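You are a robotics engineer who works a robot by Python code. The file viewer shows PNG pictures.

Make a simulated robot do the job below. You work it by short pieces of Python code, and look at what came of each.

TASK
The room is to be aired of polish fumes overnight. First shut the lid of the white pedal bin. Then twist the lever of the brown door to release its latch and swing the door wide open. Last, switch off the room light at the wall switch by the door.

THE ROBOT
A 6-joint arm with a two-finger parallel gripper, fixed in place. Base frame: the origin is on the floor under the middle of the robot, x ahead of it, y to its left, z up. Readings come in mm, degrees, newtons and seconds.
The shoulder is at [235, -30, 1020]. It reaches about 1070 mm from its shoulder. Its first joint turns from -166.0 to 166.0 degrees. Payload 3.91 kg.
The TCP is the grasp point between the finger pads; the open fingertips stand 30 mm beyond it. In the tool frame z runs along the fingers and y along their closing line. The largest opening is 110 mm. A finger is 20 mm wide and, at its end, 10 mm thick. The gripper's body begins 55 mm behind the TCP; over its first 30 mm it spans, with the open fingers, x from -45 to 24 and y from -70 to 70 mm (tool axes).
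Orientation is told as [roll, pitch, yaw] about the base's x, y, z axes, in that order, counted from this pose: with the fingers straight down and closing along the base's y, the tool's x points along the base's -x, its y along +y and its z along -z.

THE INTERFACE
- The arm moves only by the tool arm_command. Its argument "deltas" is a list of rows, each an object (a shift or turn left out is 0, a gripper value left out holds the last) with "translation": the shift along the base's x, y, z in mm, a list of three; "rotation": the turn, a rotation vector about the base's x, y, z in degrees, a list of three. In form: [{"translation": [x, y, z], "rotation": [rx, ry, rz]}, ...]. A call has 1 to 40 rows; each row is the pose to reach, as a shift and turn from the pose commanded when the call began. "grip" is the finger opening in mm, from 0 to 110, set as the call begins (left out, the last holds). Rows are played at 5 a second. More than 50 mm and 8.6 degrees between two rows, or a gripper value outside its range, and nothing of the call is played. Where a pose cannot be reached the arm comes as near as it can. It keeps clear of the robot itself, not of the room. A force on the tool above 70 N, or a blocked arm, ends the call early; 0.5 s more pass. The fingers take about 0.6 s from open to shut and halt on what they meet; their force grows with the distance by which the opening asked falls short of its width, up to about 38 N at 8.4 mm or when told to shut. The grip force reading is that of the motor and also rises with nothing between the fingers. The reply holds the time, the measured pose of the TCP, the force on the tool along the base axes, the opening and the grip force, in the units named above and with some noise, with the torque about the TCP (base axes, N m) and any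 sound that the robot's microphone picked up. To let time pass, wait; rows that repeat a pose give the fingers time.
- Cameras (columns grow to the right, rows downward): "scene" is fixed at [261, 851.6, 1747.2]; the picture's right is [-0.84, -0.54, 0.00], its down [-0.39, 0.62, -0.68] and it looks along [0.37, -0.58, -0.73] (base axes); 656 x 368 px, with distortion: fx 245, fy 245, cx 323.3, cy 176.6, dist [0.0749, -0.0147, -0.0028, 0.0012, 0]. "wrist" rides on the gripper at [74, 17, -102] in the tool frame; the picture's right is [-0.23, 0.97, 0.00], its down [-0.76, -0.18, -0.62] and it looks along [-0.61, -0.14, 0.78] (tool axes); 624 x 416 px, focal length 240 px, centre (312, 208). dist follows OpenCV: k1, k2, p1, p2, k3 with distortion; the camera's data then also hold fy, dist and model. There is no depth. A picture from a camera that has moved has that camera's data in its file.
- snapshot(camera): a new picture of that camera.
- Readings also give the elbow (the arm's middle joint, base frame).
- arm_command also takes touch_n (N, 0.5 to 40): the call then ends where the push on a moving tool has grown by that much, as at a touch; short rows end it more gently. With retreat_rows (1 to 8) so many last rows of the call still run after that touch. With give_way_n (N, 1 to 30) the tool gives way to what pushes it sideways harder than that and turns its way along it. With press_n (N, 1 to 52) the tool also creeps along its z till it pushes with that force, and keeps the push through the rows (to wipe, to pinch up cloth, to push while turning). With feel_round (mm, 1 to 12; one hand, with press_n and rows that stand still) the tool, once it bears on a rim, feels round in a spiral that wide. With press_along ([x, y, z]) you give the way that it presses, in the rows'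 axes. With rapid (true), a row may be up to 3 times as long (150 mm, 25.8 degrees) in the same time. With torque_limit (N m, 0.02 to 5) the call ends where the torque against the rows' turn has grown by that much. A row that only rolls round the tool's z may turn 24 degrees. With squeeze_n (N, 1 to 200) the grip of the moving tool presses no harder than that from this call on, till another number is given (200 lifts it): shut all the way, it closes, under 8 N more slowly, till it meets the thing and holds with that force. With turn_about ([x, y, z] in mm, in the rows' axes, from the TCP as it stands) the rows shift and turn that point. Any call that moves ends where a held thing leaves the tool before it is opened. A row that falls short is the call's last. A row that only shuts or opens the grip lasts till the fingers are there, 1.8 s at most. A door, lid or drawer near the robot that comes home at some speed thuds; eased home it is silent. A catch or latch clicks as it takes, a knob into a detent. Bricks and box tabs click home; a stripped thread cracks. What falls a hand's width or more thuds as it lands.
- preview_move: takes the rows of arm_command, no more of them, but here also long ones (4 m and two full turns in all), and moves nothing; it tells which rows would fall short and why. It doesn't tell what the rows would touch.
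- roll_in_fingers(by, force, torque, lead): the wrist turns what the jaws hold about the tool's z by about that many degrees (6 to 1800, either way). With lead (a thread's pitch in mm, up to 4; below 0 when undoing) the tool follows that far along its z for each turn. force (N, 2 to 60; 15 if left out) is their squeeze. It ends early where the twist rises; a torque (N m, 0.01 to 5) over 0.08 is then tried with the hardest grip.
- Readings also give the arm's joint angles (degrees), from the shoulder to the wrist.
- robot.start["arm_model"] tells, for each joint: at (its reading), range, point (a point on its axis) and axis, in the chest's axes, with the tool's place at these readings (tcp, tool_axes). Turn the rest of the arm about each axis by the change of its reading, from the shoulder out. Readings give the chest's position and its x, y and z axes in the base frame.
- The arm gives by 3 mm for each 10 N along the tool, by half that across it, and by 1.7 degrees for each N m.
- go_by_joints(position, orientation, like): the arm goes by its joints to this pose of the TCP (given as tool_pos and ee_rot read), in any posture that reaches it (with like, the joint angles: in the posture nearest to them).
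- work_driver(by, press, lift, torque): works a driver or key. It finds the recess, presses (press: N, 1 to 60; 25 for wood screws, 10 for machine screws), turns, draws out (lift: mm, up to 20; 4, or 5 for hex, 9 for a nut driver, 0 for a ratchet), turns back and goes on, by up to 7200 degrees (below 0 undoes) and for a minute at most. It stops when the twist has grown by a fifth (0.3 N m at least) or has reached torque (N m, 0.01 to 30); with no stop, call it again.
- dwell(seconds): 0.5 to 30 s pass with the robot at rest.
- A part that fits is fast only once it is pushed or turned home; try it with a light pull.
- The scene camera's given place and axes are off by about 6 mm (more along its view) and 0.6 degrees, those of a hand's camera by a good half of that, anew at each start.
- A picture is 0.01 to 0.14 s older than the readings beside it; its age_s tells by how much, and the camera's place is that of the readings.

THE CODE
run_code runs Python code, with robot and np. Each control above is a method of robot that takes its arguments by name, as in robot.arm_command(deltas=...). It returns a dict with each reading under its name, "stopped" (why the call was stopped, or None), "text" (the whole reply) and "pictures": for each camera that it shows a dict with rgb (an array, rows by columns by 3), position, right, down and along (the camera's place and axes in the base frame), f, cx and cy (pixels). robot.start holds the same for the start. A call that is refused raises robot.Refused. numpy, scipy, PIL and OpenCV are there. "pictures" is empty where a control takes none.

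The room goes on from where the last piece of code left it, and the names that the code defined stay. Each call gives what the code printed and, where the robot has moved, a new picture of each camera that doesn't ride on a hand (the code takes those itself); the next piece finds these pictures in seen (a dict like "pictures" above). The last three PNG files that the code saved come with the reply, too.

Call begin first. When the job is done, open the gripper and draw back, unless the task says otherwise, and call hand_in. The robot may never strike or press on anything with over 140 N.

Request:
begin()

```text
The code runs in /workdir/runs/start0.
time: 0.0
tool_pos: [573.3, -250.6, 1334.4]
ee_rot: [0.0, 0.1, 0.0]
wrist_force: [0.3, -0.3, -0.3]
ft_torque: [0.0, -0.03, 0.03]
gripper_width: 110.3
gripper_force: 0.0
joint angles: [33.3, -8.1, 0.0, 91.9, 0.0, 96.2, -33.3]
elbow: [217.0, -20.8, 1451.7]
chest position: [234.1, -0.1, 1020.0]
chest axes: [[1.0, 0.0, -0.0001], [0.0, 1.0, 0.0], [0.0001, 0.0, 1.0]]
at 0 s; pictures: scene
```

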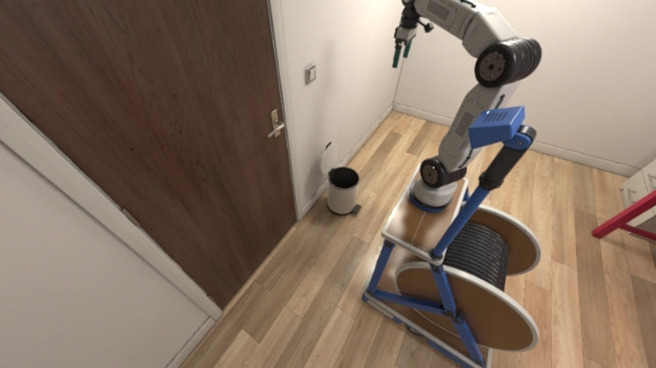

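```python
import json, cv2
from PIL import Image
print(robot.start.keys())
for k,v in robot.start.items():
    if k!='pictures': print(k, v)
for k,v in robot.start['pictures'].items():
    print(k,{a:b for a,b in v.items() if a!='rgb'})
r=robot.snapshot(camera='wrist')
print(r.keys())
w=r['pictures']['wrist']
print({a:b for a,b in w.items() if a!='rgb'})
Image.fromarray(w['rgb']).resize((1248,832),Image.LANCZOS).save('w.png')
s=robot.start['pictures']['scene']
Image.fromarray(s['rgb']).resize((656*3,368*3),Image.LANCZOS).save('s.png')
```

```text
dict_keys(['stopped', 'text', 'time', 'tool_pos', 'ee_rot', 'wrist_force', 'ft_torque', 'gripper_width', 'gripper_force', 'joint angles', 'elbow', 'chest position', 'chest axes', 'pictures', 'arm_model'])
stopped None
text time: 0.0
tool_pos: [573.3, -250.6, 1334.4]
ee_rot: [0.0, 0.1, 0.0]
wrist_force: [0.3, -0.3, -0.3]
ft_torque: [0.0, -0.03, 0.03]
gripper_width: 110.3
gripper_force: 0.0
joint angles: [33.3, -8.1, 0.0, 91.9, 0.0, 96.2, -33.3]
elbow: [217.0, -20.8, 1451.7]
chest position: [234.1, -0.1, 1020.0]
chest axes: [[1.0, 0.0, -0.0001], [0.0, 1.0, 0.0], [0.0001, 0.0, 1.0]]
time 0.0
tool_pos [573.3, -250.6, 1334.4]
ee_rot [0.0, 0.1, 0.0]
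wrist_force [0.3, -0.3, -0.3]
ft_torque [0.0, -0.03, 0.03]
gripper_width 110.3
gripper_force 0.0
joint angles [33.3, -8.1, 0.0, 91.9, 0.0, 96.2, -33.3]
elbow [217.0, -20.8, 1451.7]
chest position [234.1, -0.1, 1020.0]
chest axes [[1.0, 0.0, -0.0001], [0.0, 1.0, 0.0], [0.0001, 0.0, 1.0]]
arm_model {'at': [33.26, -8.07, 0.0, 91.85, 0.0, 96.23, -33.27], 'range': [[-164.0, 164.0], [-84.0, 118.0], [0.0, 0.0], [2.0, 147.0], [-164.0, 164.0], [-115.0, 115.0], [-172.0, 172.0]], 'point': [[-0.1, -30.0, -149.9], [-0.1, -30.0, 0.1], [-15.2, -20.0, 127.8], [-16.3, -19.3, 431.6], [94.3, -91.9, 487.7], [337.3, -251.3, 519.4], [337.3, -251.3, 449.4]], 'axis': [[0.0001, 0.0, -1.0], [0.5484, 0.8362, 0.0], [0.0, 0.0, 0.0], [0.5484, 0.8362, 0.0], [0.8313, -0.5452, 0.1084], [0.5484, 0.8362, 0.0], [0.0, 0.0, -1.0]], 'slides': [False, False, False, False, False, False, False], 'tcp': [337.3, -251.3, 314.4], 'tool_axes': [[-1.0, -0.0002, 0.0], [-0.0002, 1.0, 0.0], [0.0, 0.0, -1.0]]}
scene {'position': array([ 261. ,  851.6, 1747.2]), 'right': array([-0.8444, -0.5357,  0.    ]), 'down': array([-0.3913,  0.6168, -0.6829]), 'along': array([ 0.3658, -0.5767, -0.7305]), 'f': 245.0, 'cx': 323.3, 'cy': 176.6, 'fy': 245.0, 'dist': array([ 0.0749, -0.0147, -0.0028,  0.0012,  0.    ]), 'model': 'radial', 'age_s': 0.088}
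wrist {'position': array([ 497.5, -234.3, 1435.7]), 'right': array([2.270e-01, 9.739e-01, 7.000e-04]), 'down': array([ 0.7629, -0.1783,  0.6215]), 'along': array([ 0.6054, -0.1406, -0.7834]), 'f': 240.2, 'cx': 312.0, 'cy': 208.0, 'age_s': 0.036}
dict_keys(['stopped', 'text', 'taken', 'pictures'])
{'position': array([ 497.5, -234.3, 1435.7]), 'right': array([2.270e-01, 9.739e-01, 7.000e-04]), 'down': array([ 0.7629, -0.1783,  0.6215]), 'along': array([ 0.6054, -0.1406, -0.7834]), 'f': 240.2, 'cx': 312.0, 'cy': 208.0, 'age_s': 0.036}
at 0 s; pictures: w.png, s.png
```

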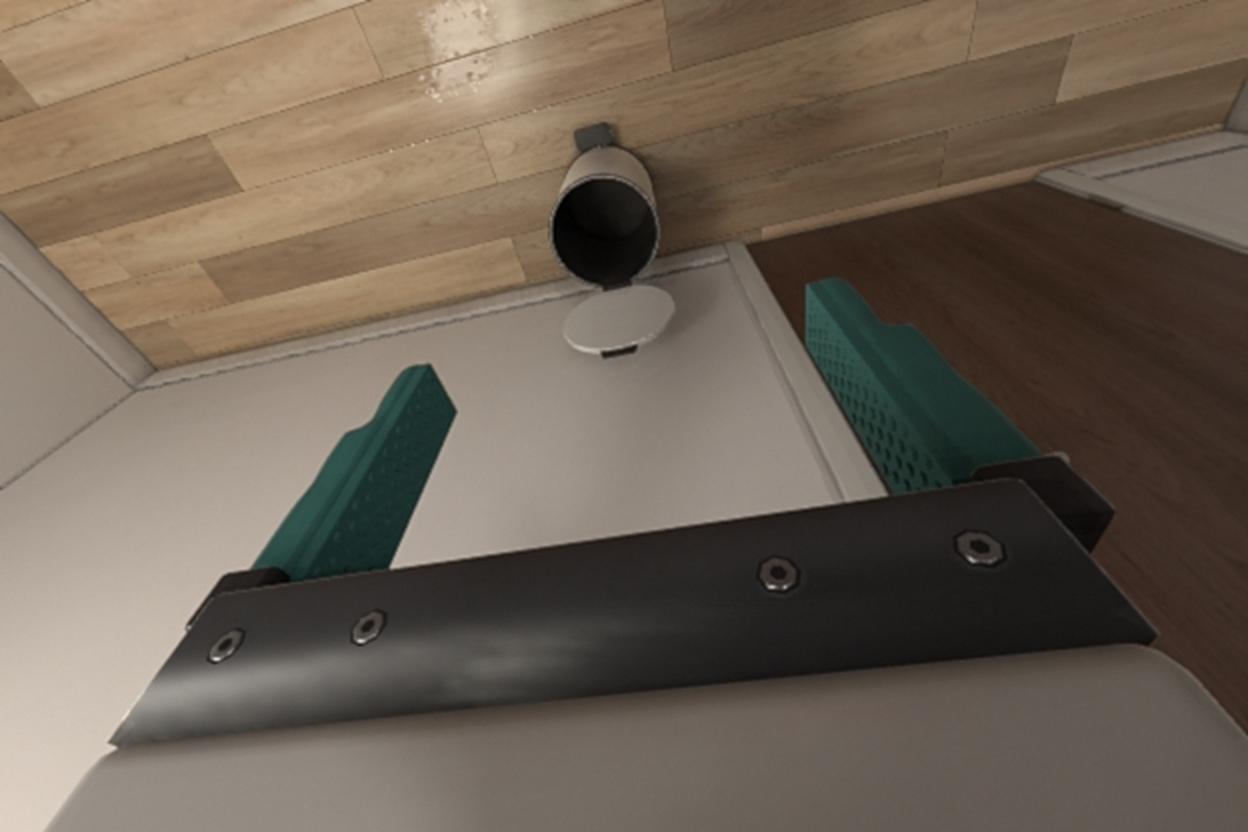

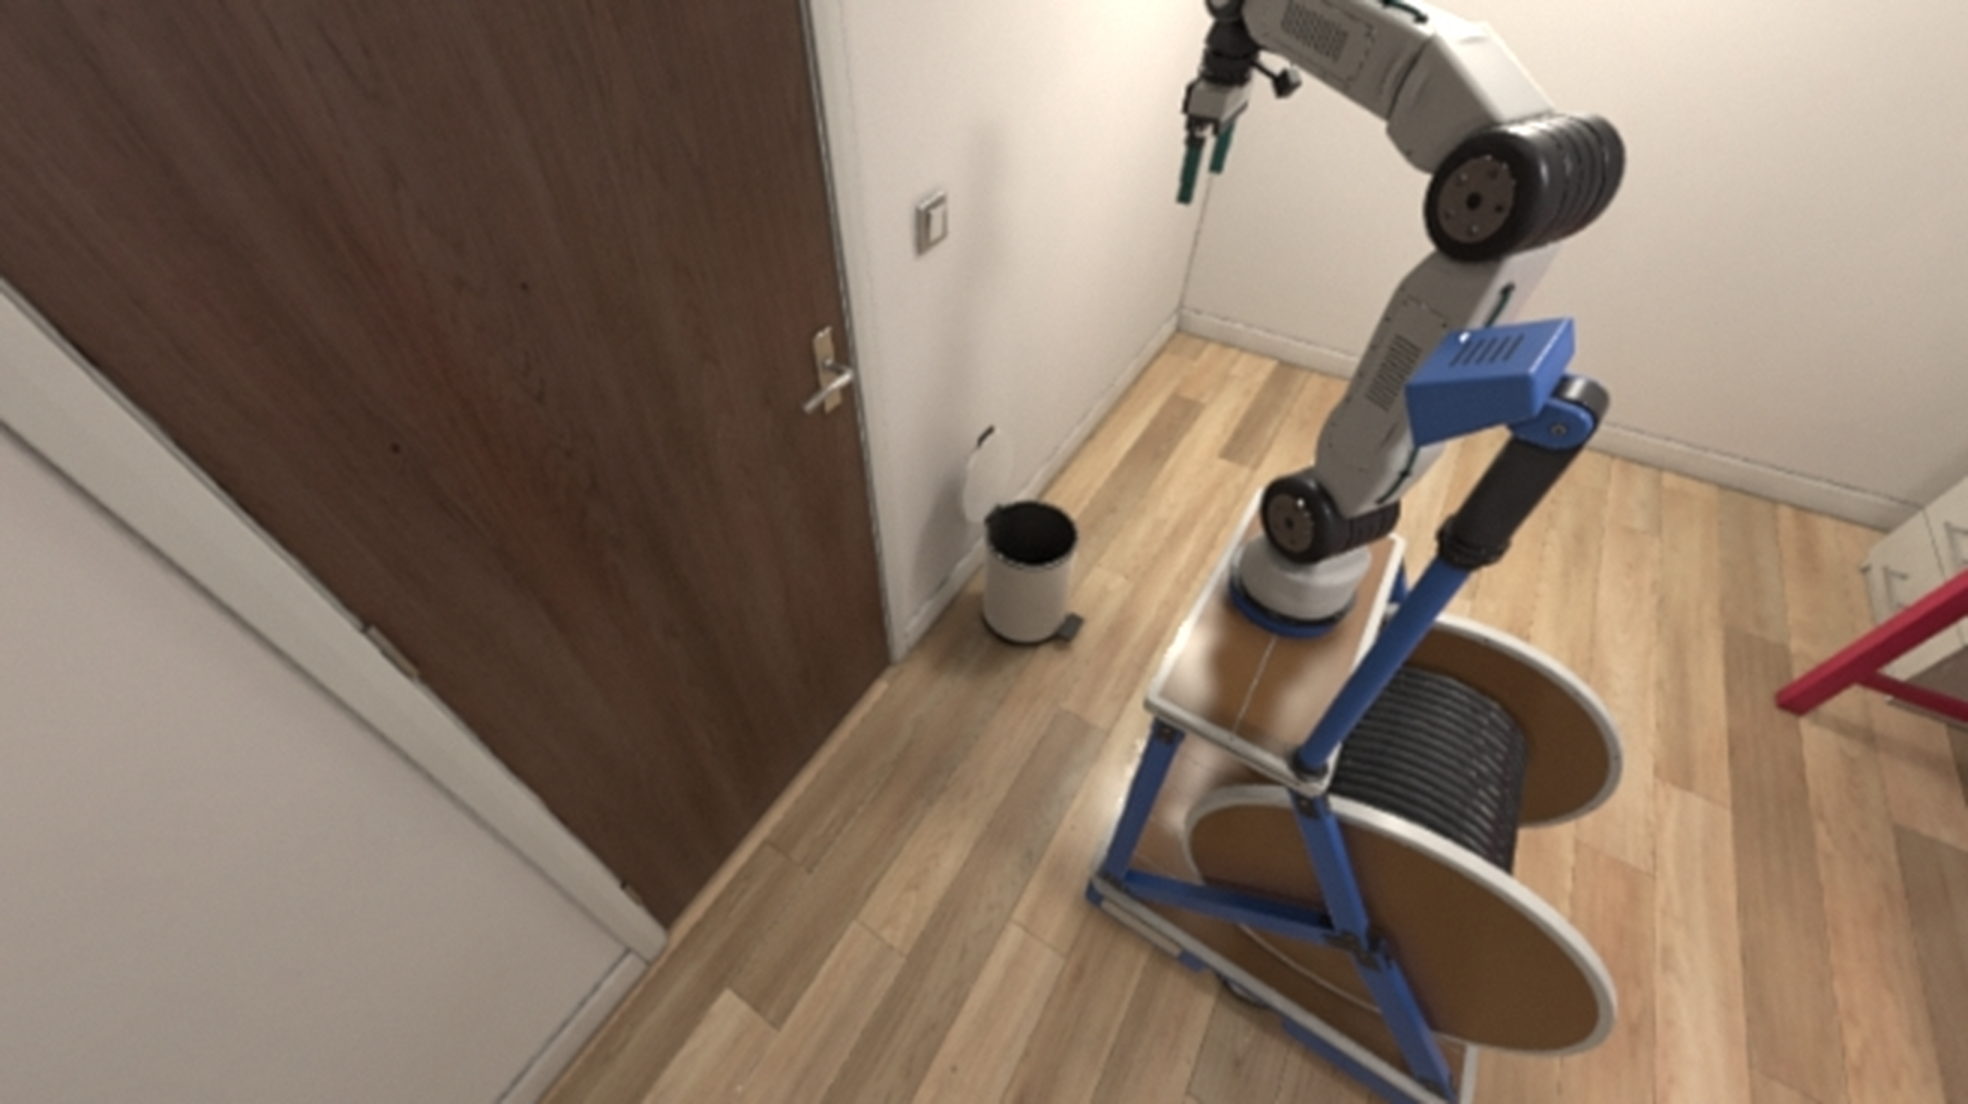

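```python
from scipy.spatial.transform import Rotation as Rot
np.set_printoptions(precision=1,suppress=True)
def ray(c,u,v):
    if 'dist' in c and c.get('dist') is not None:
        K=np.array([[c['f'],0,c['cx']],[0,c.get('fy',c['f']),c['cy']],[0,0,1.]])
        p=cv2.undistortPointsIter(np.array([[[u,v]]],float),K,np.array(c['dist'],float),None,None,(3,100,1e-9))[0,0]
    else: p=np.array([(u-c['cx'])/c['f'],(v-c['cy'])/c['f']])
    d=np.array(c['along'])+p[0]*np.array(c['right'])+p[1]*np.array(c['down'])
    return np.array(c['position'],float),d/np.linalg.norm(d)
def proj(c,P):
    P=np.atleast_2d(P)-np.array(c['position'])
    q=np.stack([P@c['right'],P@c['down'],P@c['along']],1)
    K=np.array([[c['f'],0,c['cx']],[0,c.get('fy',c['f']),c['cy']],[0,0,1.]])
    d=np.array(c.get('dist',np.zeros(5)),float)
    return cv2.projectPoints(q,np.zeros(3),np.zeros(3),K,d)[0][:,0]
def onplane(c,u,v,ax,val):
    o,d=ray(c,u,v); return o+d*(val-o[ax])/d[ax]
def tri(*obs):
    A=np.zeros((3,3));b=np.zeros(3);rs=[]
    for c,u,v in obs:
        o,d=ray(c,u,v);M=np.eye(3)-np.outer(d,d);A+=M;b+=M@o;rs.append((o,M))
    p=np.linalg.solve(A,b)
    return p,np.array([np.linalg.norm(M@(p-o)) for o,M in rs])
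S0=s;W0=w
def up(x,k): return (x+0.5)/k-0.5
def s3(u,v): return (S0,up(u,3),up(v,3))
def w2(u,v,c=None): return (c or W0,up(u,2),up(v,2))
for n,p in dict(doorR=(890,668),doorL=(668,935),corner=(1178,330),skirt=(980,565),skirtL=(545,1100),binbase=(1025,640),pedal=(1070,632),stand=(1095,900),stand2=(1400,1100)).items():
    print(n,onplane(*s3(*p),2,0))
for n,p in dict(doorR=(745,241),doorL=(1035,180),corner=(155,370)).items():
    print(n,onplane(*w2(*p),2,0))
print('lid tab',tri(s3(986,436),w2(619,352)))
print('rim c',tri(s3(1032,533),w2(605,230)))
print('hinge',tri(s3(992,517),w2(615,285)))
print('pedal',tri(s3(1070,628),w2(594,136)))
def crop(c,box,k,name):
    im=Image.fromarray(c['rgb']).crop(box); im.resize((im.width*k,im.height*k),Image.BICUBIC).save(name)
crop(S0,(250,50,380,230),6,'a.png')
crop(W0,(260,50,380,190),7,'b.png')
```

```text
doorR [1046.5   31.    -0. ]
doorL [1049.5  803.4    0. ]
corner [ 1016.8 -1998.5     0. ]
skirt [1033.7 -419.6    0. ]
skirtL [1028.8 1102.1    0. ]
binbase [ 777. -250.    0.]
pedal [ 681.6 -343.6    0. ]
stand [313.8 262.3   0. ]
stand2 [-293.4  260.8    0. ]
doorR [1042.7    5.6    0. ]
doorL [1056.3  793.4    0. ]
corner [ 1024.2 -2062.7     0. ]
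lid tab (array([ 987.9, -360.3,  580.9]), array([2.6, 2.6]))
rim c (array([ 829.3, -354.5,  320.2]), array([5., 5.]))
hinge (array([ 965.1, -366.7,  298.7]), array([0.1, 0.1]))
pedal (array([ 683.9, -356.7,   -0.1]), array([4.1, 4.1]))
at 0 s; pictures: a.png, b.png
```

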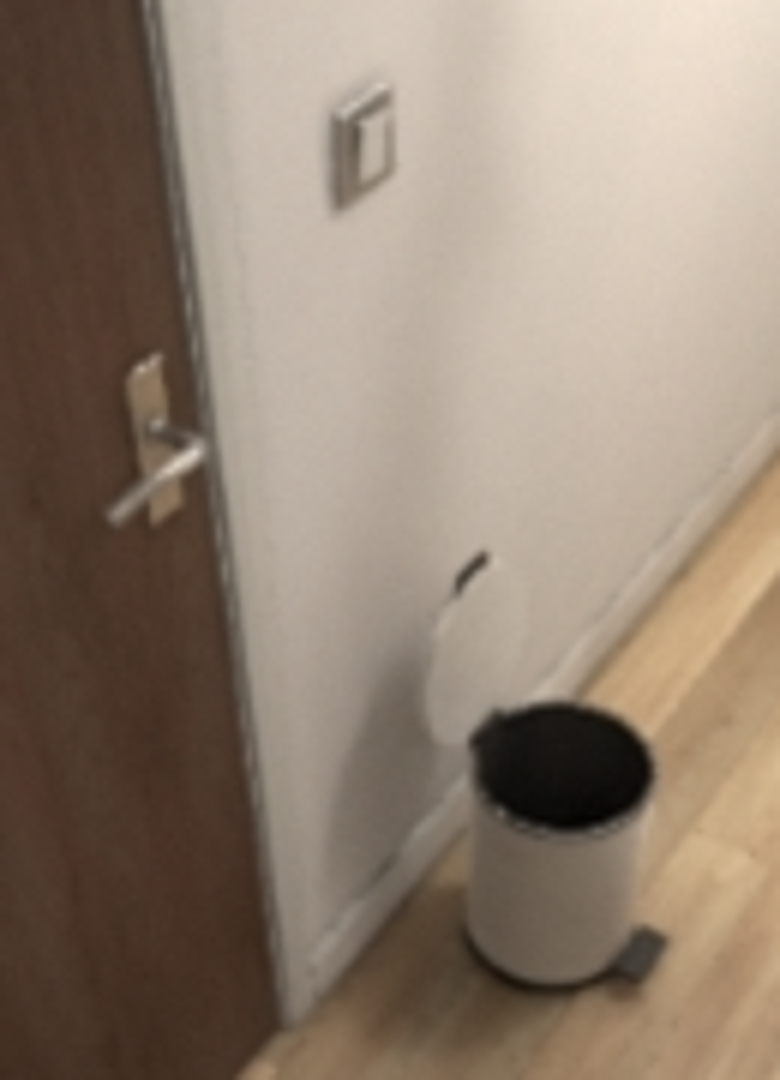

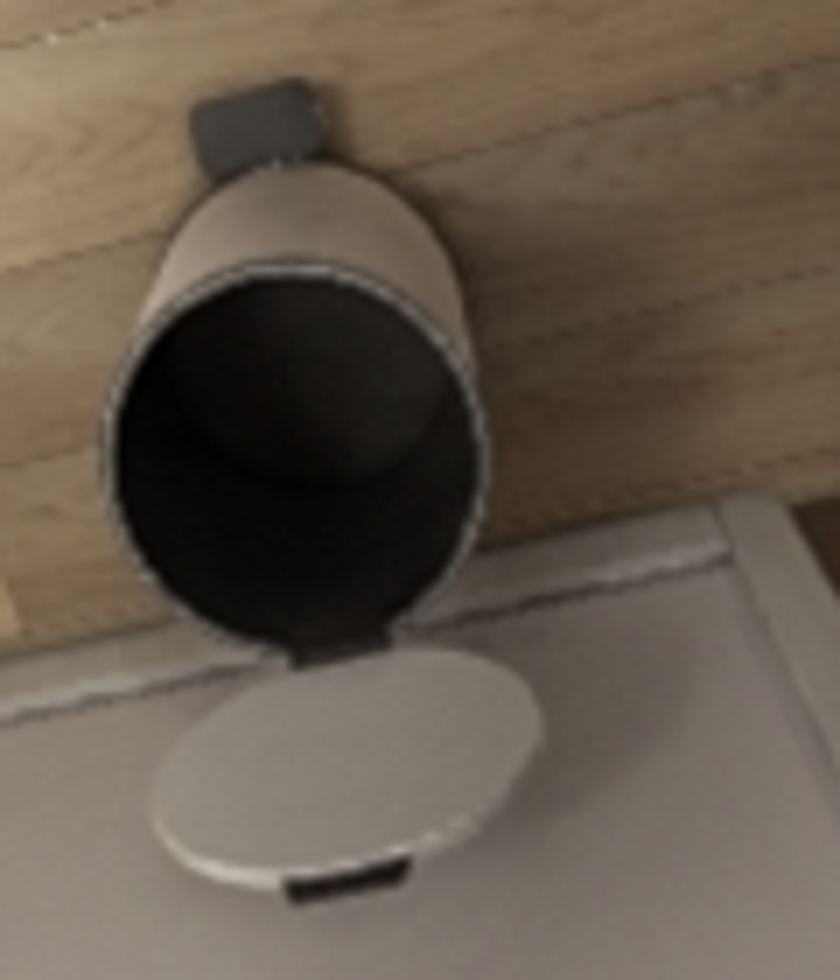

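```python
R0=np.diag([-1.,1,-1])
def Rof(rpy): return Rot.from_euler('xyz',rpy,degrees=True).as_matrix()@R0
def rpyof(R): return Rot.from_matrix(R@R0.T).as_euler('xyz',degrees=True)
last=robot.start
def show(r):
    global last; last=r
    print('t',r['time'],'pos',r['tool_pos'],'rot',r['ee_rot'],'F',r['wrist_force'],'T',r['ft_torque'],'w',r['gripper_width'],r['gripper_force'],'J',r['joint angles'],'stop',r['stopped'])
    known=('time','tool_pos','ee_rot','wrist_force','ft_torque','gripper_','joint angles','elbow','chest')
    for l in r['text'].split('\n'):
        if not l.startswith(known): print('   >>',l)
    return r
def cur(): return np.array(last['tool_pos'],float),Rof(last['ee_rot'])
def rows_to(wps,step=40,ang=7,start=None):
    p0,Ra=start or cur(); rows=[]; pp,Rp=p0,Ra
    for p,R in wps:
        p=np.array(p,float); R=Rp if R is None else R
        rv=Rot.from_matrix(R@Rp.T).as_rotvec()
        n=int(max(1,np.ceil(np.linalg.norm(p-pp)/step),np.ceil(np.degrees(np.linalg.norm(rv))/ang)))
        for i in range(1,n+1):
            q=pp+(p-pp)*i/n; Q=Rot.from_rotvec(rv*i/n).as_matrix()@Rp
            rows.append(dict(translation=(q-p0).tolist(),rotation=np.degrees(Rot.from_matrix(Q@Ra.T).as_rotvec()).tolist()))
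        pp,Rp=p,R
    return rows
def move(p,R=None,step=40,ang=7,**kw):
    return show(robot.arm_command(deltas=rows_to([(p,R)],step,ang),**kw))
def prev(wps,step=100,ang=20):
    r=robot.preview_move(deltas=rows_to(wps,step,ang)); print(r['text']); return r
def snap(name='w.png',k=2,cam='wrist'):
    c=robot.snapshot(camera=cam)['pictures'][cam]
    im=Image.fromarray(c['rgb']); im.resize((im.width*k,im.height*k),Image.BICUBIC).save(name); return c
prev([((800,-360,850),Rof([0,0,0]))])
move((780,-360,850),Rof([0,0,0]))
W1=snap()
```

```text
every row is in reach
t 3.3 pos [778.6, -362.2, 850.9] rot [0.0, 0.2, 0.0] F [0.4, -0.9, 0.1] T [0.0, 0.02, 0.0] w 110.3 0.2 J [31.4, 38.8, 0.0, 95.9, 0.0, 45.4, -31.4] stop None
   >> joints allow a turn about the tool's z of: [200.0, -140.0]
at 3 s; pictures: scene, w.png
```

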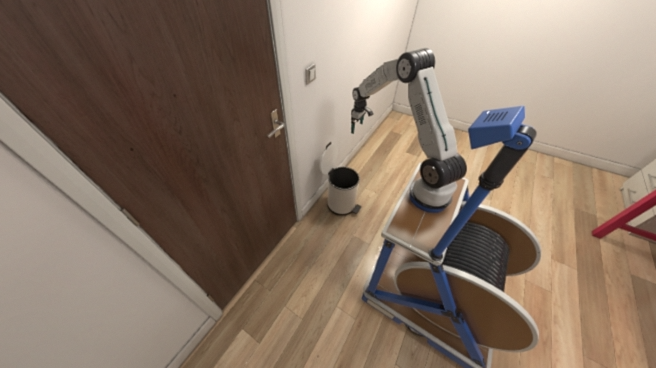

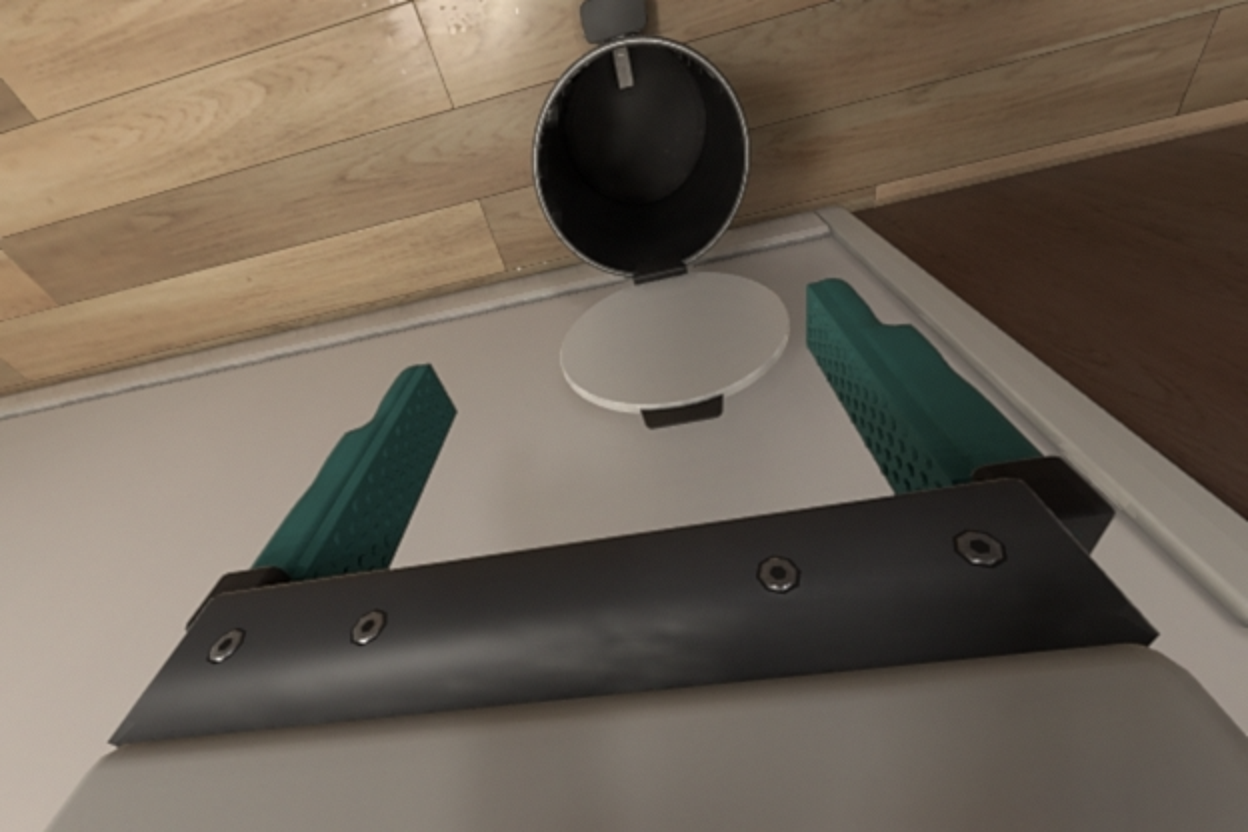

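```python
move((860,-480,760),Rof([0,0,25]))
W2=snap()
crop(W1,(260,110,410,230),8,'a.png')
```

```text
t 4.8 pos [861.9, -478.6, 758.5] rot [0.1, -0.2, 25.0] F [1.0, -0.5, 0.0] T [0.0, -0.02, -0.03] w 110.3 0.1 J [35.7, 62.1, 0.0, 64.2, 0.2, 53.7, -60.8] stop None
   >> joints allow a turn about the tool's z of: [230.0, -110.0]
at 5 s; pictures: scene, w.png, a.png
```

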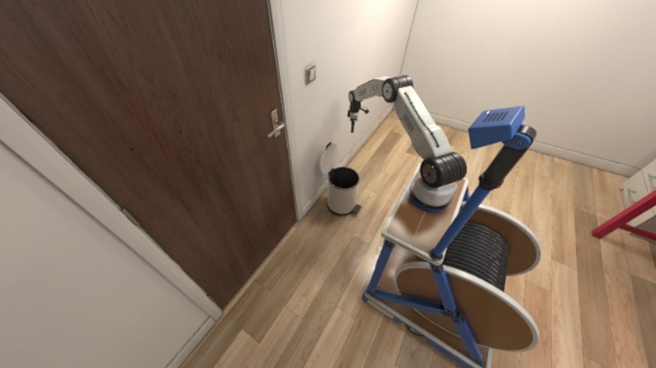

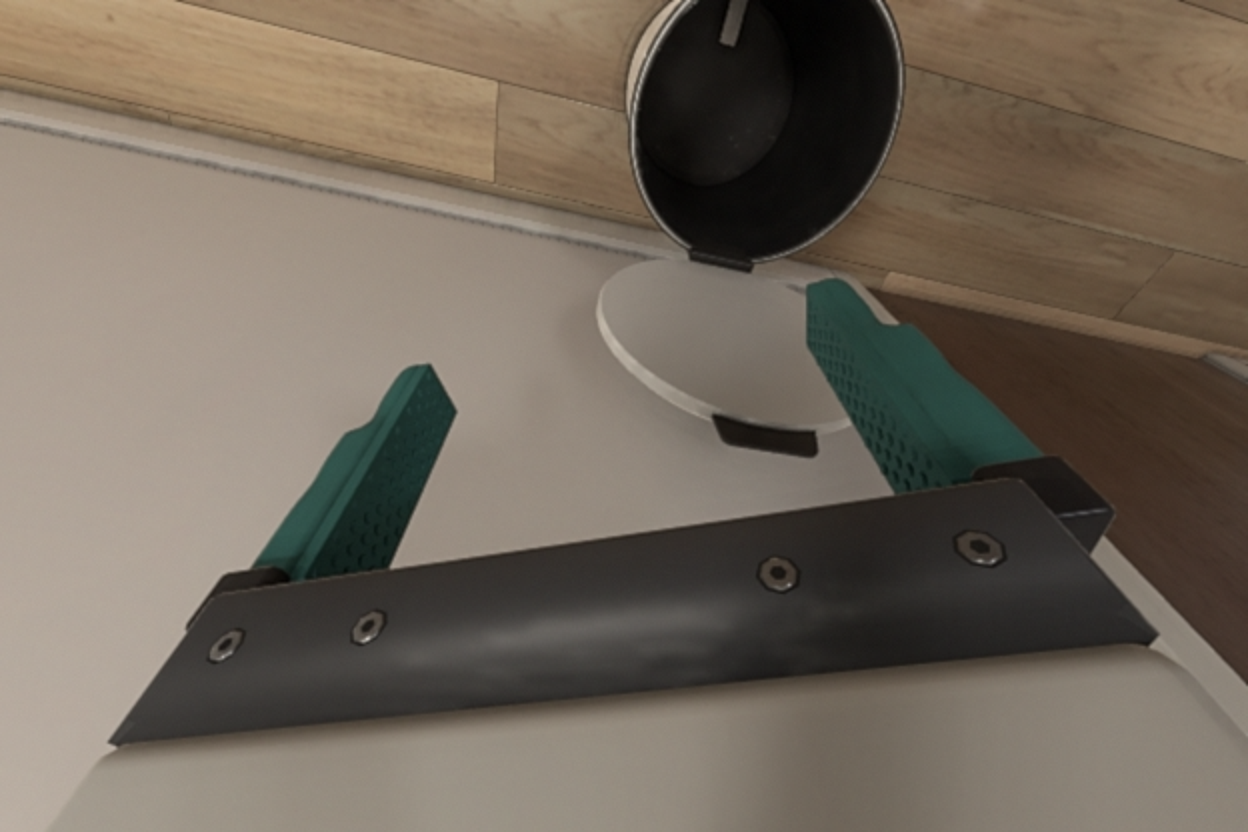

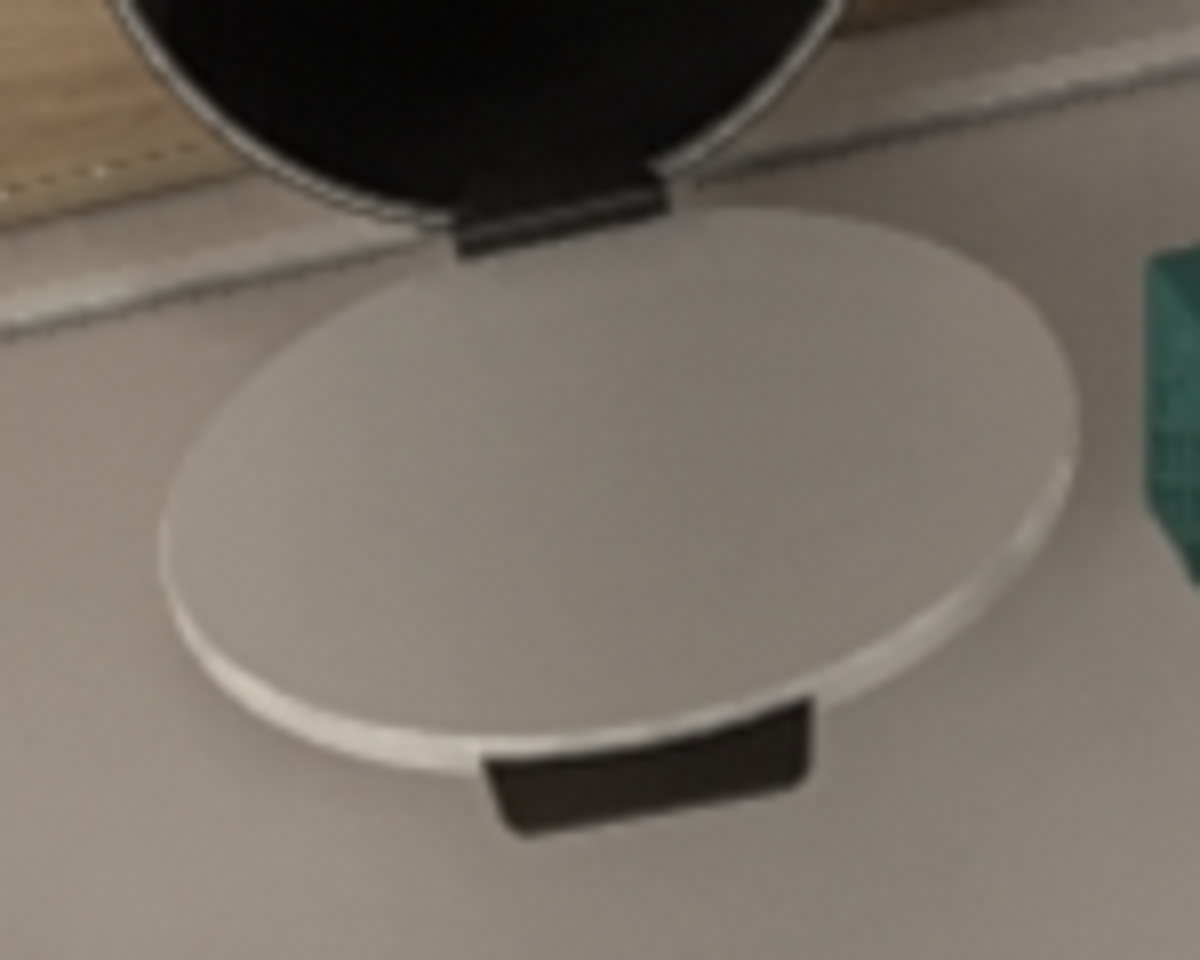

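```python
def cp(c,box,k,u,v): return (c,box[0]+up(u,k),box[1]+up(v,k))
b1=(260,110);b0=(260,50)
print('tab L base',tri(cp(W1,b1,8,482,757),w2(712,414,W2),cp(W0,b0,7,282,880)))
print('tab R base',tri(cp(W1,b1,8,815,695),w2(816,431,W2),cp(W0,b0,7,412,856)))
print('tab L tip',tri(cp(W1,b1,8,515,840),w2(723,445,W2),cp(W0,b0,7,290,908)))
print('tab R tip',tri(cp(W1,b1,8,808,783),w2(818,458,W2),cp(W0,b0,7,410,885)))
print('hinge L',tri(cp(W1,b1,8,460,262),w2(689,260,W2),cp(W0,b0,7,296,668)))
print('hinge R',tri(cp(W1,b1,8,671,211),w2(751,273,W2),cp(W0,b0,7,393,650)))
print('plank',tri(w2(505,271,W1),w2(495,182,W2),w2(527,282)))
print('plank',tri(w2(481,200,W1),w2(498,82,W2),w2(512,237)))
for z in (300,310,320):
    pts=np.array([onplane(*w2(u,v,W1),2,z) for u,v in [(534,160),(749,155),(640,37),(565,75),(720,75),(720,235),(570,245)]])
    A=np.c_[2*pts[:,:2],np.ones(len(pts))];x=np.linalg.lstsq(A,(pts[:,:2]**2).sum(1),rcond=None)[0];print(z,x[:2],np.sqrt(x[2]+x[:2]@x[:2]))
    pts=np.array([onplane(*w2(u,v,W2),2,z) for u,v in [(629,130),(905,75),(885,2),(688,2),(870,185),(650,215)]])
    A=np.c_[2*pts[:,:2],np.ones(len(pts))];x=np.linalg.lstsq(A,(pts[:,:2]**2).sum(1),rcond=None)[0];print(z,x[:2],np.sqrt(x[2]+x[:2]@x[:2]))
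print('skirt floor',onplane(*w2(300,150,W2),2,0),onplane(*w2(100,388,W1),2,0),onplane(*w2(800,213,W1),2,0))
print('skirt corner',tri(w2(831,233,W1),w2(729,259)))
```

```text
tab L base (array([ 973.4, -393.7,  597.6]), array([1.4, 2.4, 2.5]))
tab R base (array([ 973. , -316.8,  598.7]), array([2. , 1.8, 1.8]))
tab L tip (array([ 977.3, -388.5,  624.3]), array([2.2, 2.5, 2.9]))
tab R tip (array([ 978.2, -321. ,  622. ]), array([0.3, 1.6, 1.7]))
hinge L (array([ 956.3, -389.3,  350.2]), array([2.1, 2.6, 4.5]))
hinge R (array([ 954.2, -320.5,  356.4]), array([0.7, 2.5, 2.9]))
plank (array([1014.1, -663.8,    8.4]), array([0.6, 1.7, 1.3]))
plank (array([ 884.7, -672.4,  -37.4]), array([0.9, 1.1, 0.3]))
300 [ 838.4 -354.3] 130.96175403533192
300 [ 837.  -341.8] 134.92031096025238
310 [ 836.3 -354.1] 128.95590698317915
310 [ 836.1 -344.6] 132.50800430979172
320 [ 834.3 -354. ] 126.95005993101898
320 [ 835.2 -347.3] 130.09569765932983
skirt floor [1033.9 -969.     0. ] [ 1068.  -1730.5     0. ] [1037.3  -79.9    0. ]
skirt corner (array([1041. ,  -60.6,  114.5]), array([1.7, 1.7]))
at 5 s; pictures: none, as the robot has not moved
```

```python
from scipy.optimize import least_squares
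AM=robot.start['arm_model']; CH=np.array([235.,0,1020])
idx=[0,1,3,4,5,6]
def fk(q7,pts=False):
    R=np.eye(3);t=np.zeros(3);P=[]
    for i in range(7):
        p=np.array(AM['point'][i]); P.append(R@p+t+CH)
        if i==2: continue
        a=np.array(AM['axis'][i]);a=a/np.linalg.norm(a)
        Q=Rot.from_rotvec(a*np.radians(q7[i]-AM['at'][i])).as_matrix()
        t=R@(p-Q@p)+t;R=R@Q
    T=R@np.array(AM['tcp'])+t+CH; Rt=R@np.array(AM['tool_axes']).T
    return (T,Rt,np.array(P)) if pts else (T,Rt)
lo=np.array([AM['range'][i][0] for i in idx]);hi=np.array([AM['range'][i][1] for i in idx])
def ik(p,R,q0):
    def full(x): q=np.zeros(7);q[idx]=x;return q
    def f(x):
        T,Rt=fk(full(x)); return np.r_[T-p,200*Rot.from_matrix(Rt@R.T).as_rotvec()]
    s=least_squares(f,np.clip(np.array(q0)[idx],lo+.01,hi-.01),bounds=(lo,hi),max_nfev=60)
    return full(s.x),np.linalg.norm(s.fun)
print(fk(last['joint angles'])[0],last['tool_pos'])
def Rlid(phi):
    f=np.radians(phi); z=np.array([np.cos(f),0,-np.sin(f)]); y=np.array([np.sin(f),0,np.cos(f)]); return np.c_[np.cross(y,z),y,z]
H=np.array([956,-355,348.])
def lidpose(th,r,phi,g=50):
    R=Rlid(phi); t=np.radians(th)
    Q=H+r*np.array([-np.cos(t),0,np.sin(t)])
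    return Q-R@np.array([0,-g/2,30]),R
plan=[(np.array([900,-355,730.]),Rlid(70)),lidpose(91,290,70)]+[lidpose(th,232,phi) for th,phi in [(91,70),(80,68),(70,65),(60,62),(50,57),(40,52),(30,45),(20,38),(12,33)]]+[lidpose(3,258,30),lidpose(0,285,30)]
q=last['joint angles']
for p,R in plan:
    q,e=ik(p,R,q); print(p,q,round(e,1),fk(q,True)[2][3])
prev(plan)
```

```text
[ 860.9 -479.1  758.6] [861.9, -478.6, 758.5]
[ 900. -355.  730.] [28.6 55.1  0.  86.1 24.8 23.  39.8] 0.0 [ 565.3 -210.4 1231.9]
[ 974.3 -355.   674.7] [25.9 67.7  0.  67.9 18.8 27.6 48.7] 0.0 [ 606.8 -210.5 1145.3]
[ 973.3 -355.   616.7] [25.9 73.7  0.  64.2 20.5 25.4 46.8] 0.0 [ 616.5 -215.5 1100.8]
[ 927.7 -355.   613.7] [27.8 69.4  0.  75.8 34.2 18.1 31.1] 0.0 [ 603.7 -224.5 1133. ]
[ 886.6 -355.   603.8] [29.9 67.2  0.  84.7 63.5 13.6 -0.3] 0.0 [ 592.3 -235.5 1148.9]
[ 848.  -355.   587.1] [ 32.2  66.8   0.   91.3  98.8  14.7 -38.1] 0.0 [ 583.3 -249.  1151.5]
[ 811.5 -355.   564.5] [ 35.   68.3   0.   96.5 124.1  22.1 -66.6] 0.0 [ 574.9 -267.6 1140.5]
[ 779.5 -355.   536.2] [ 37.8  71.7   0.   99.2 133.3  31.3 -79.3] 0.0 [ 567.6 -288.4 1115.8]
[ 751.5 -355.   502.9] [ 41.2  77.2   0.   99.6 136.6  42.6 -86.9] 0.0 [ 557.5 -312.  1074.8]
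[ 729.7 -355.   465.5] [ 44.3  84.2   0.   96.8 136.3  52.8 -90.9] 0.0 [ 544.2 -331.5 1022.4]
[ 717.5 -355.   433.5] [ 46.3  90.3   0.   92.6 135.   59.  -92.4] 0.0 [ 531.9 -340.6  976.7]
[ 684.9 -355.   398.2] [ 50.   96.2   0.   89.2 132.1  63.5 -94.6] 0.0 [ 506.7 -354.1  932.6]
[ 657.5 -355.   384.7] [ 53.   98.1   0.   89.2 130.   64.5 -96.4] 0.0 [ 487.8 -365.2  918.9]
every row is in reach
at 5 s; pictures: scene
```

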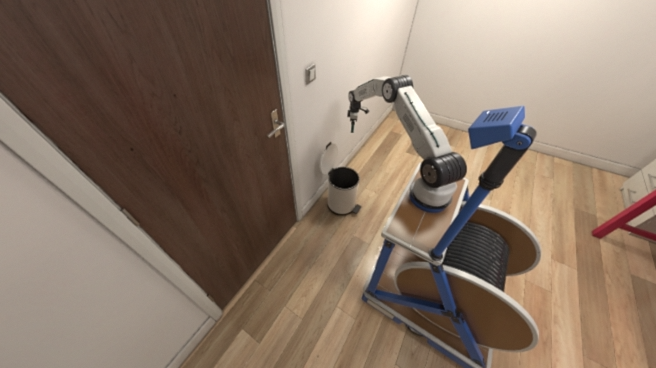

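```python
move(*plan[0],grip=50)
W3=snap('a.png')
move(*plan[1],step=20,touch_n=6)
W4=snap('b.png')
```

```text
t 8.6 pos [899.6, -354.0, 731.5] rot [20.1, 0.0, -90.1] F [-0.3, -1.1, 0.2] T [0.0, -0.01, 0.0] w 49.8 0.0 J [28.7, 54.9, 0.0, 86.4, 24.8, 22.8, 39.9] stop None
   >> joints allow a turn about the tool's z of: [130.0, -210.0]
t 12.8 pos [976.0, -356.8, 673.6] rot [20.0, -0.1, -89.9] F [-0.6, 0.0, 0.6] T [0.0, -0.03, -0.01] w 49.8 0.0 J [25.9, 67.8, 0.0, 67.8, 18.7, 27.6, 48.7] stop None
   >> joints allow a turn about the tool's z of: [120.0, -220.0]
at 13 s; pictures: scene, a.png, b.png
```

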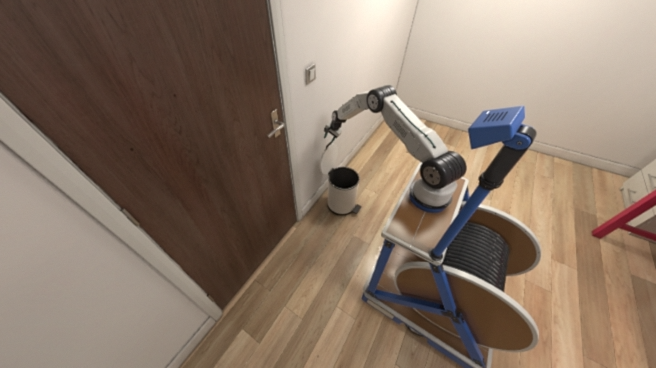

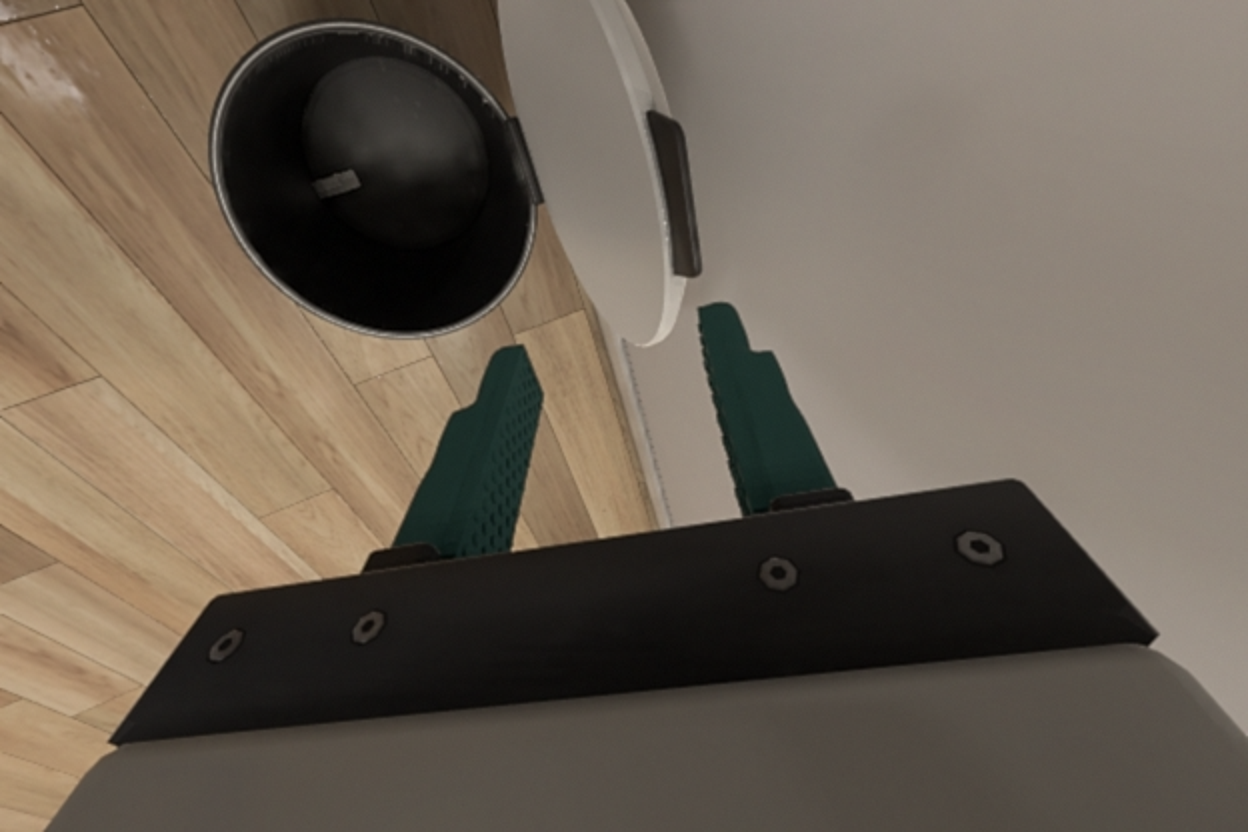

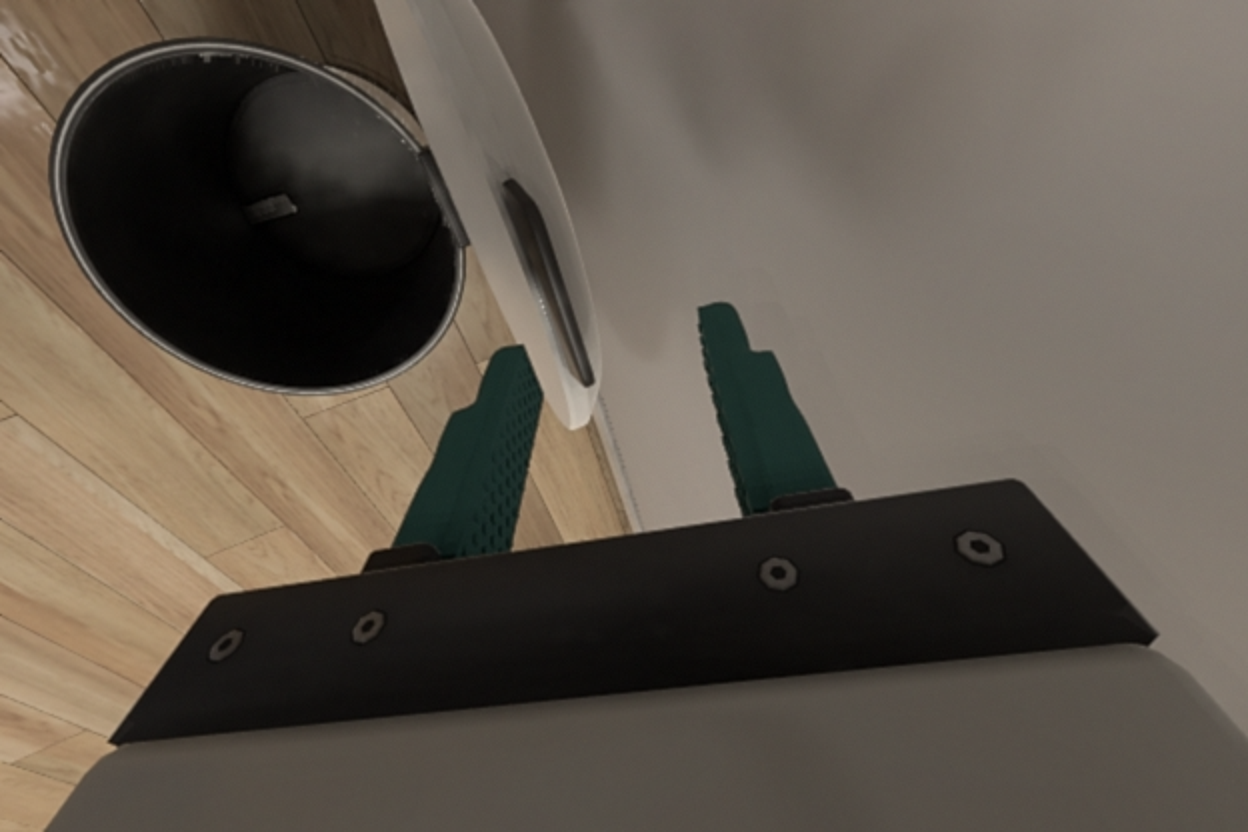

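```python
print('tab +y tip',tri(cp(W1,b1,8,808,783),w2(818,458,W2),w2(680,122,W3),w2(533,208,W4)))
print('tab -y tip',tri(cp(W1,b1,8,515,840),w2(723,445,W2),w2(699,273,W3),w2(590,384,W4)))
print('tab +y base',tri(cp(W1,b1,8,815,695),w2(816,431,W2),w2(647,112,W3),w2(503,183,W4)))
print('hinge R',tri(cp(W1,b1,8,671,211),w2(751,273,W2),w2(516,117,W3),w2(430,148,W4)))
print('hinge L',tri(cp(W1,b1,8,460,262),w2(689,260,W2),w2(544,202,W3),w2(470,243,W4)))
def rimfit(obs):
    def f(x):
        return np.concatenate([[np.linalg.norm(onplane(*w2(u,v,c),2,x[2])[:2]-x[:2])-x[3] for u,v in pts] for c,pts in obs])
    s=least_squares(f,[830,-355,330,125]);return s.x,s.fun
print(rimfit([(W1,[(534,160),(749,155),(640,37),(565,75)]),(W2,[(629,130),(905,75),(885,2)]),(W3,[(209,150),(340,20),(405,339),(537,225),(255,262)]),(W4,[(50,175),(200,38),(320,395),(466,265),(130,313)])]))
p,R=lidpose(91,235,70); print(p)
move(p,R,step=10,touch_n=4)
W5=snap('b.png')
```

```text
tab +y tip (array([ 977.3, -318.1,  620.5]), array([3.1, 4.1, 3.6, 3.8]))
tab -y tip (array([ 977.6, -385.1,  620.2]), array([3.2, 5.6, 4.3, 4.7]))
tab +y base (array([ 972.9, -313.1,  596.1]), array([2. , 4.3, 2.8, 3.6]))
hinge R (array([ 950.7, -317.4,  360. ]), array([3.4, 6.3, 4.7, 4.9]))
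hinge L (array([ 951. , -386.4,  360.1]), array([4. , 6.2, 4.7, 5.4]))
(array([ 826.7, -351.7,  347.3,  123.1]), array([ 0.3, -2.8, -3.7, -2.5,  5.4, -4.4, -5.1,  5. ,  2.4, -0.6, -2.2,
        2.2,  5.9,  3. ,  0.5, -2.6, -0.9]))
[ 973.3 -355.   619.7]
t 15.4 pos [971.6, -353.3, 619.0] rot [20.0, -0.1, -89.9] F [-0.2, -0.8, 0.3] T [0.04, -0.01, -0.01] w 49.8 0.1 J [25.9, 73.1, 0.0, 65.3, 20.6, 24.9, 46.6] stop None
   >> joints allow a turn about the tool's z of: [120.0, -220.0]
at 15 s; pictures: scene, b.png
```

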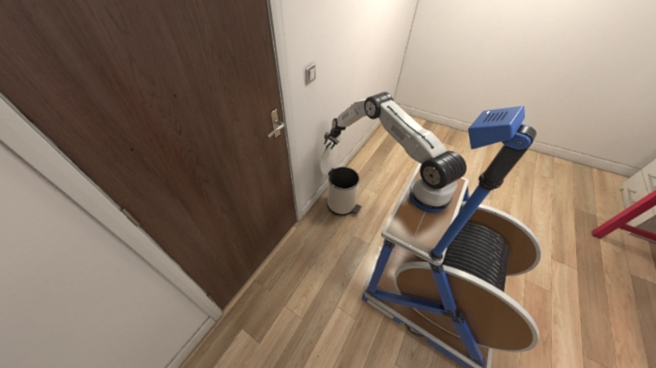

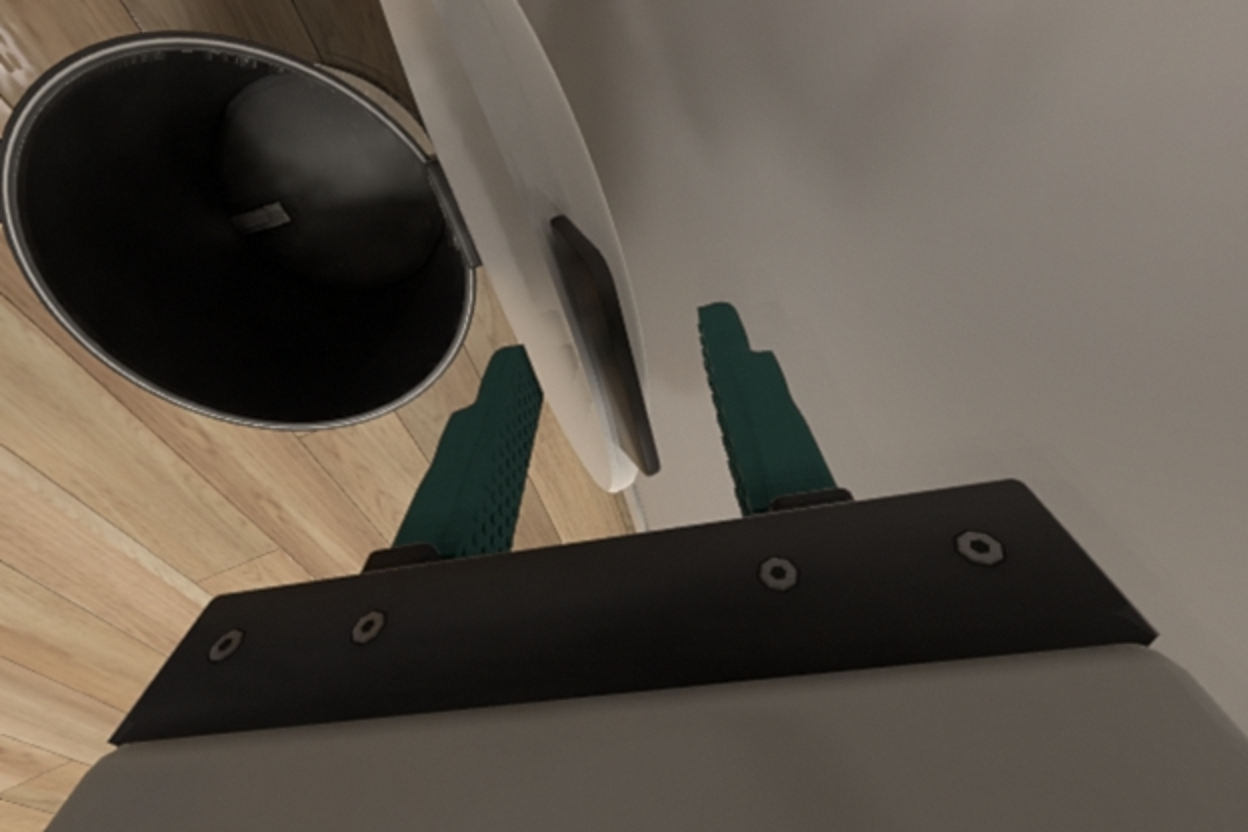

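```python
H=np.array([952,-353,351.])
wps=[lidpose(th,228,phi) for th,phi in [(85,69),(80,68),(75,66.5),(70,65),(65,63.5)]]
show(robot.arm_command(deltas=rows_to(wps,10,3),touch_n=8))
W6=snap('b.png')
```

```text
t 20.3 pos [862.7, -355.2, 596.8] rot [26.4, 0.4, -89.9] F [0.4, -1.1, -0.3] T [-0.01, 0.01, -0.03] w 49.8 0.1 J [31.2, 66.5, 0.0, 88.9, 82.6, 13.7, -20.8] stop None
   >> joints allow a turn about the tool's z of: [190.0, -150.0]
at 20 s; pictures: scene, b.png
```

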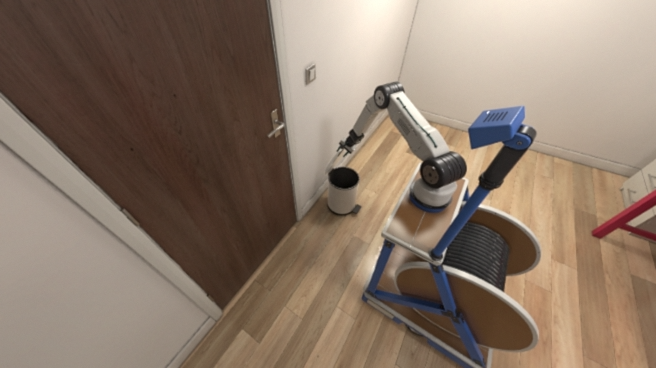

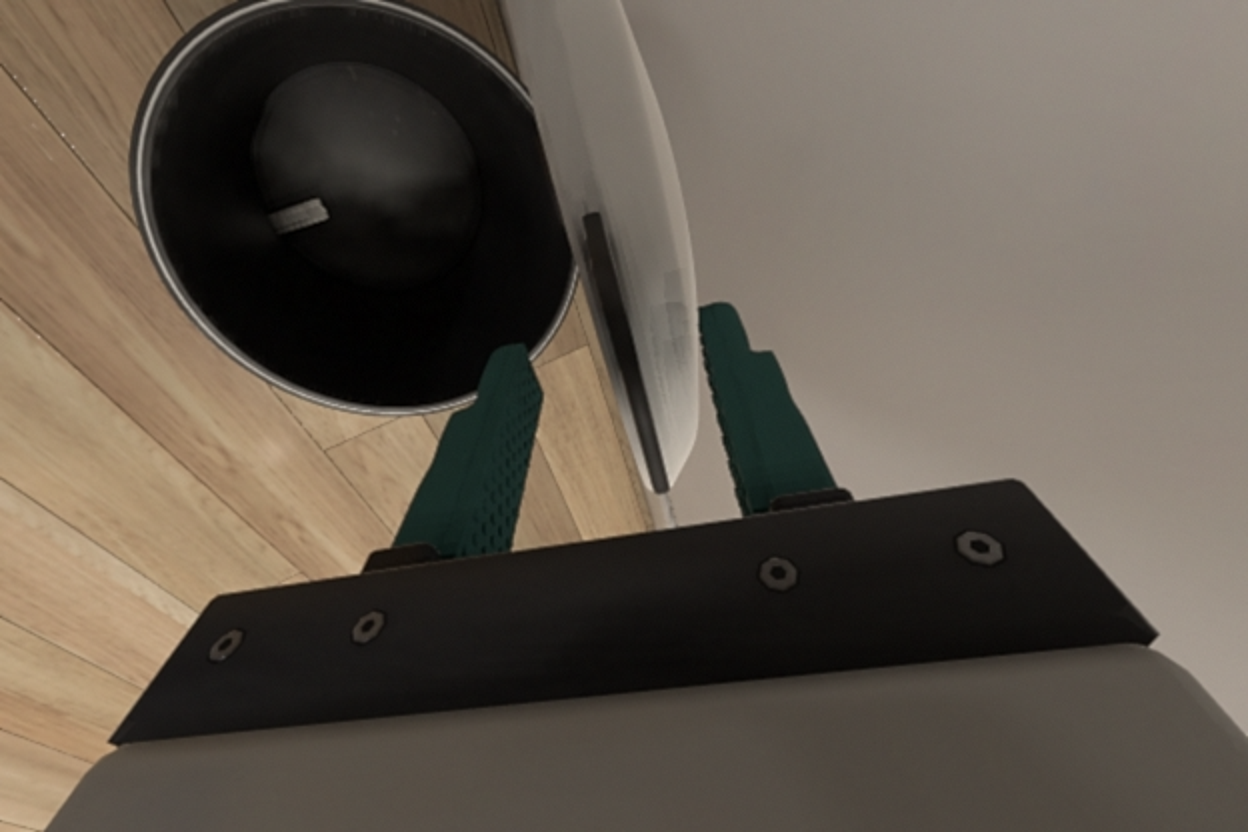

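```python
wps=[lidpose(th,r,phi) for th,r,phi in [(60,228,62),(55,228,60),(50,228,57),(45,228,54.5),(40,229,52),(35,230,48.5),(30,231,45),(25,232,41.5),(20,233,38)]]
show(robot.arm_command(deltas=rows_to(wps,12,3),touch_n=8))
W7=snap('b.png')
crop(robot.snapshot(camera='scene')['pictures']['scene'],(300,120,400,230),8,'a.png')
```

```text
t 28.8 pos [725.5, -352.4, 468.7] rot [52.0, 0.0, -90.2] F [-0.2, 0.4, -0.1] T [0.02, 0.02, 0.0] w 50.1 0.6 J [44.3, 83.6, 0.0, 98.1, 136.8, 53.1, -91.5] stop None
   >> joints allow a turn about the tool's z of: [260.0, -80.0]
at 29 s; pictures: scene, b.png, a.png
```

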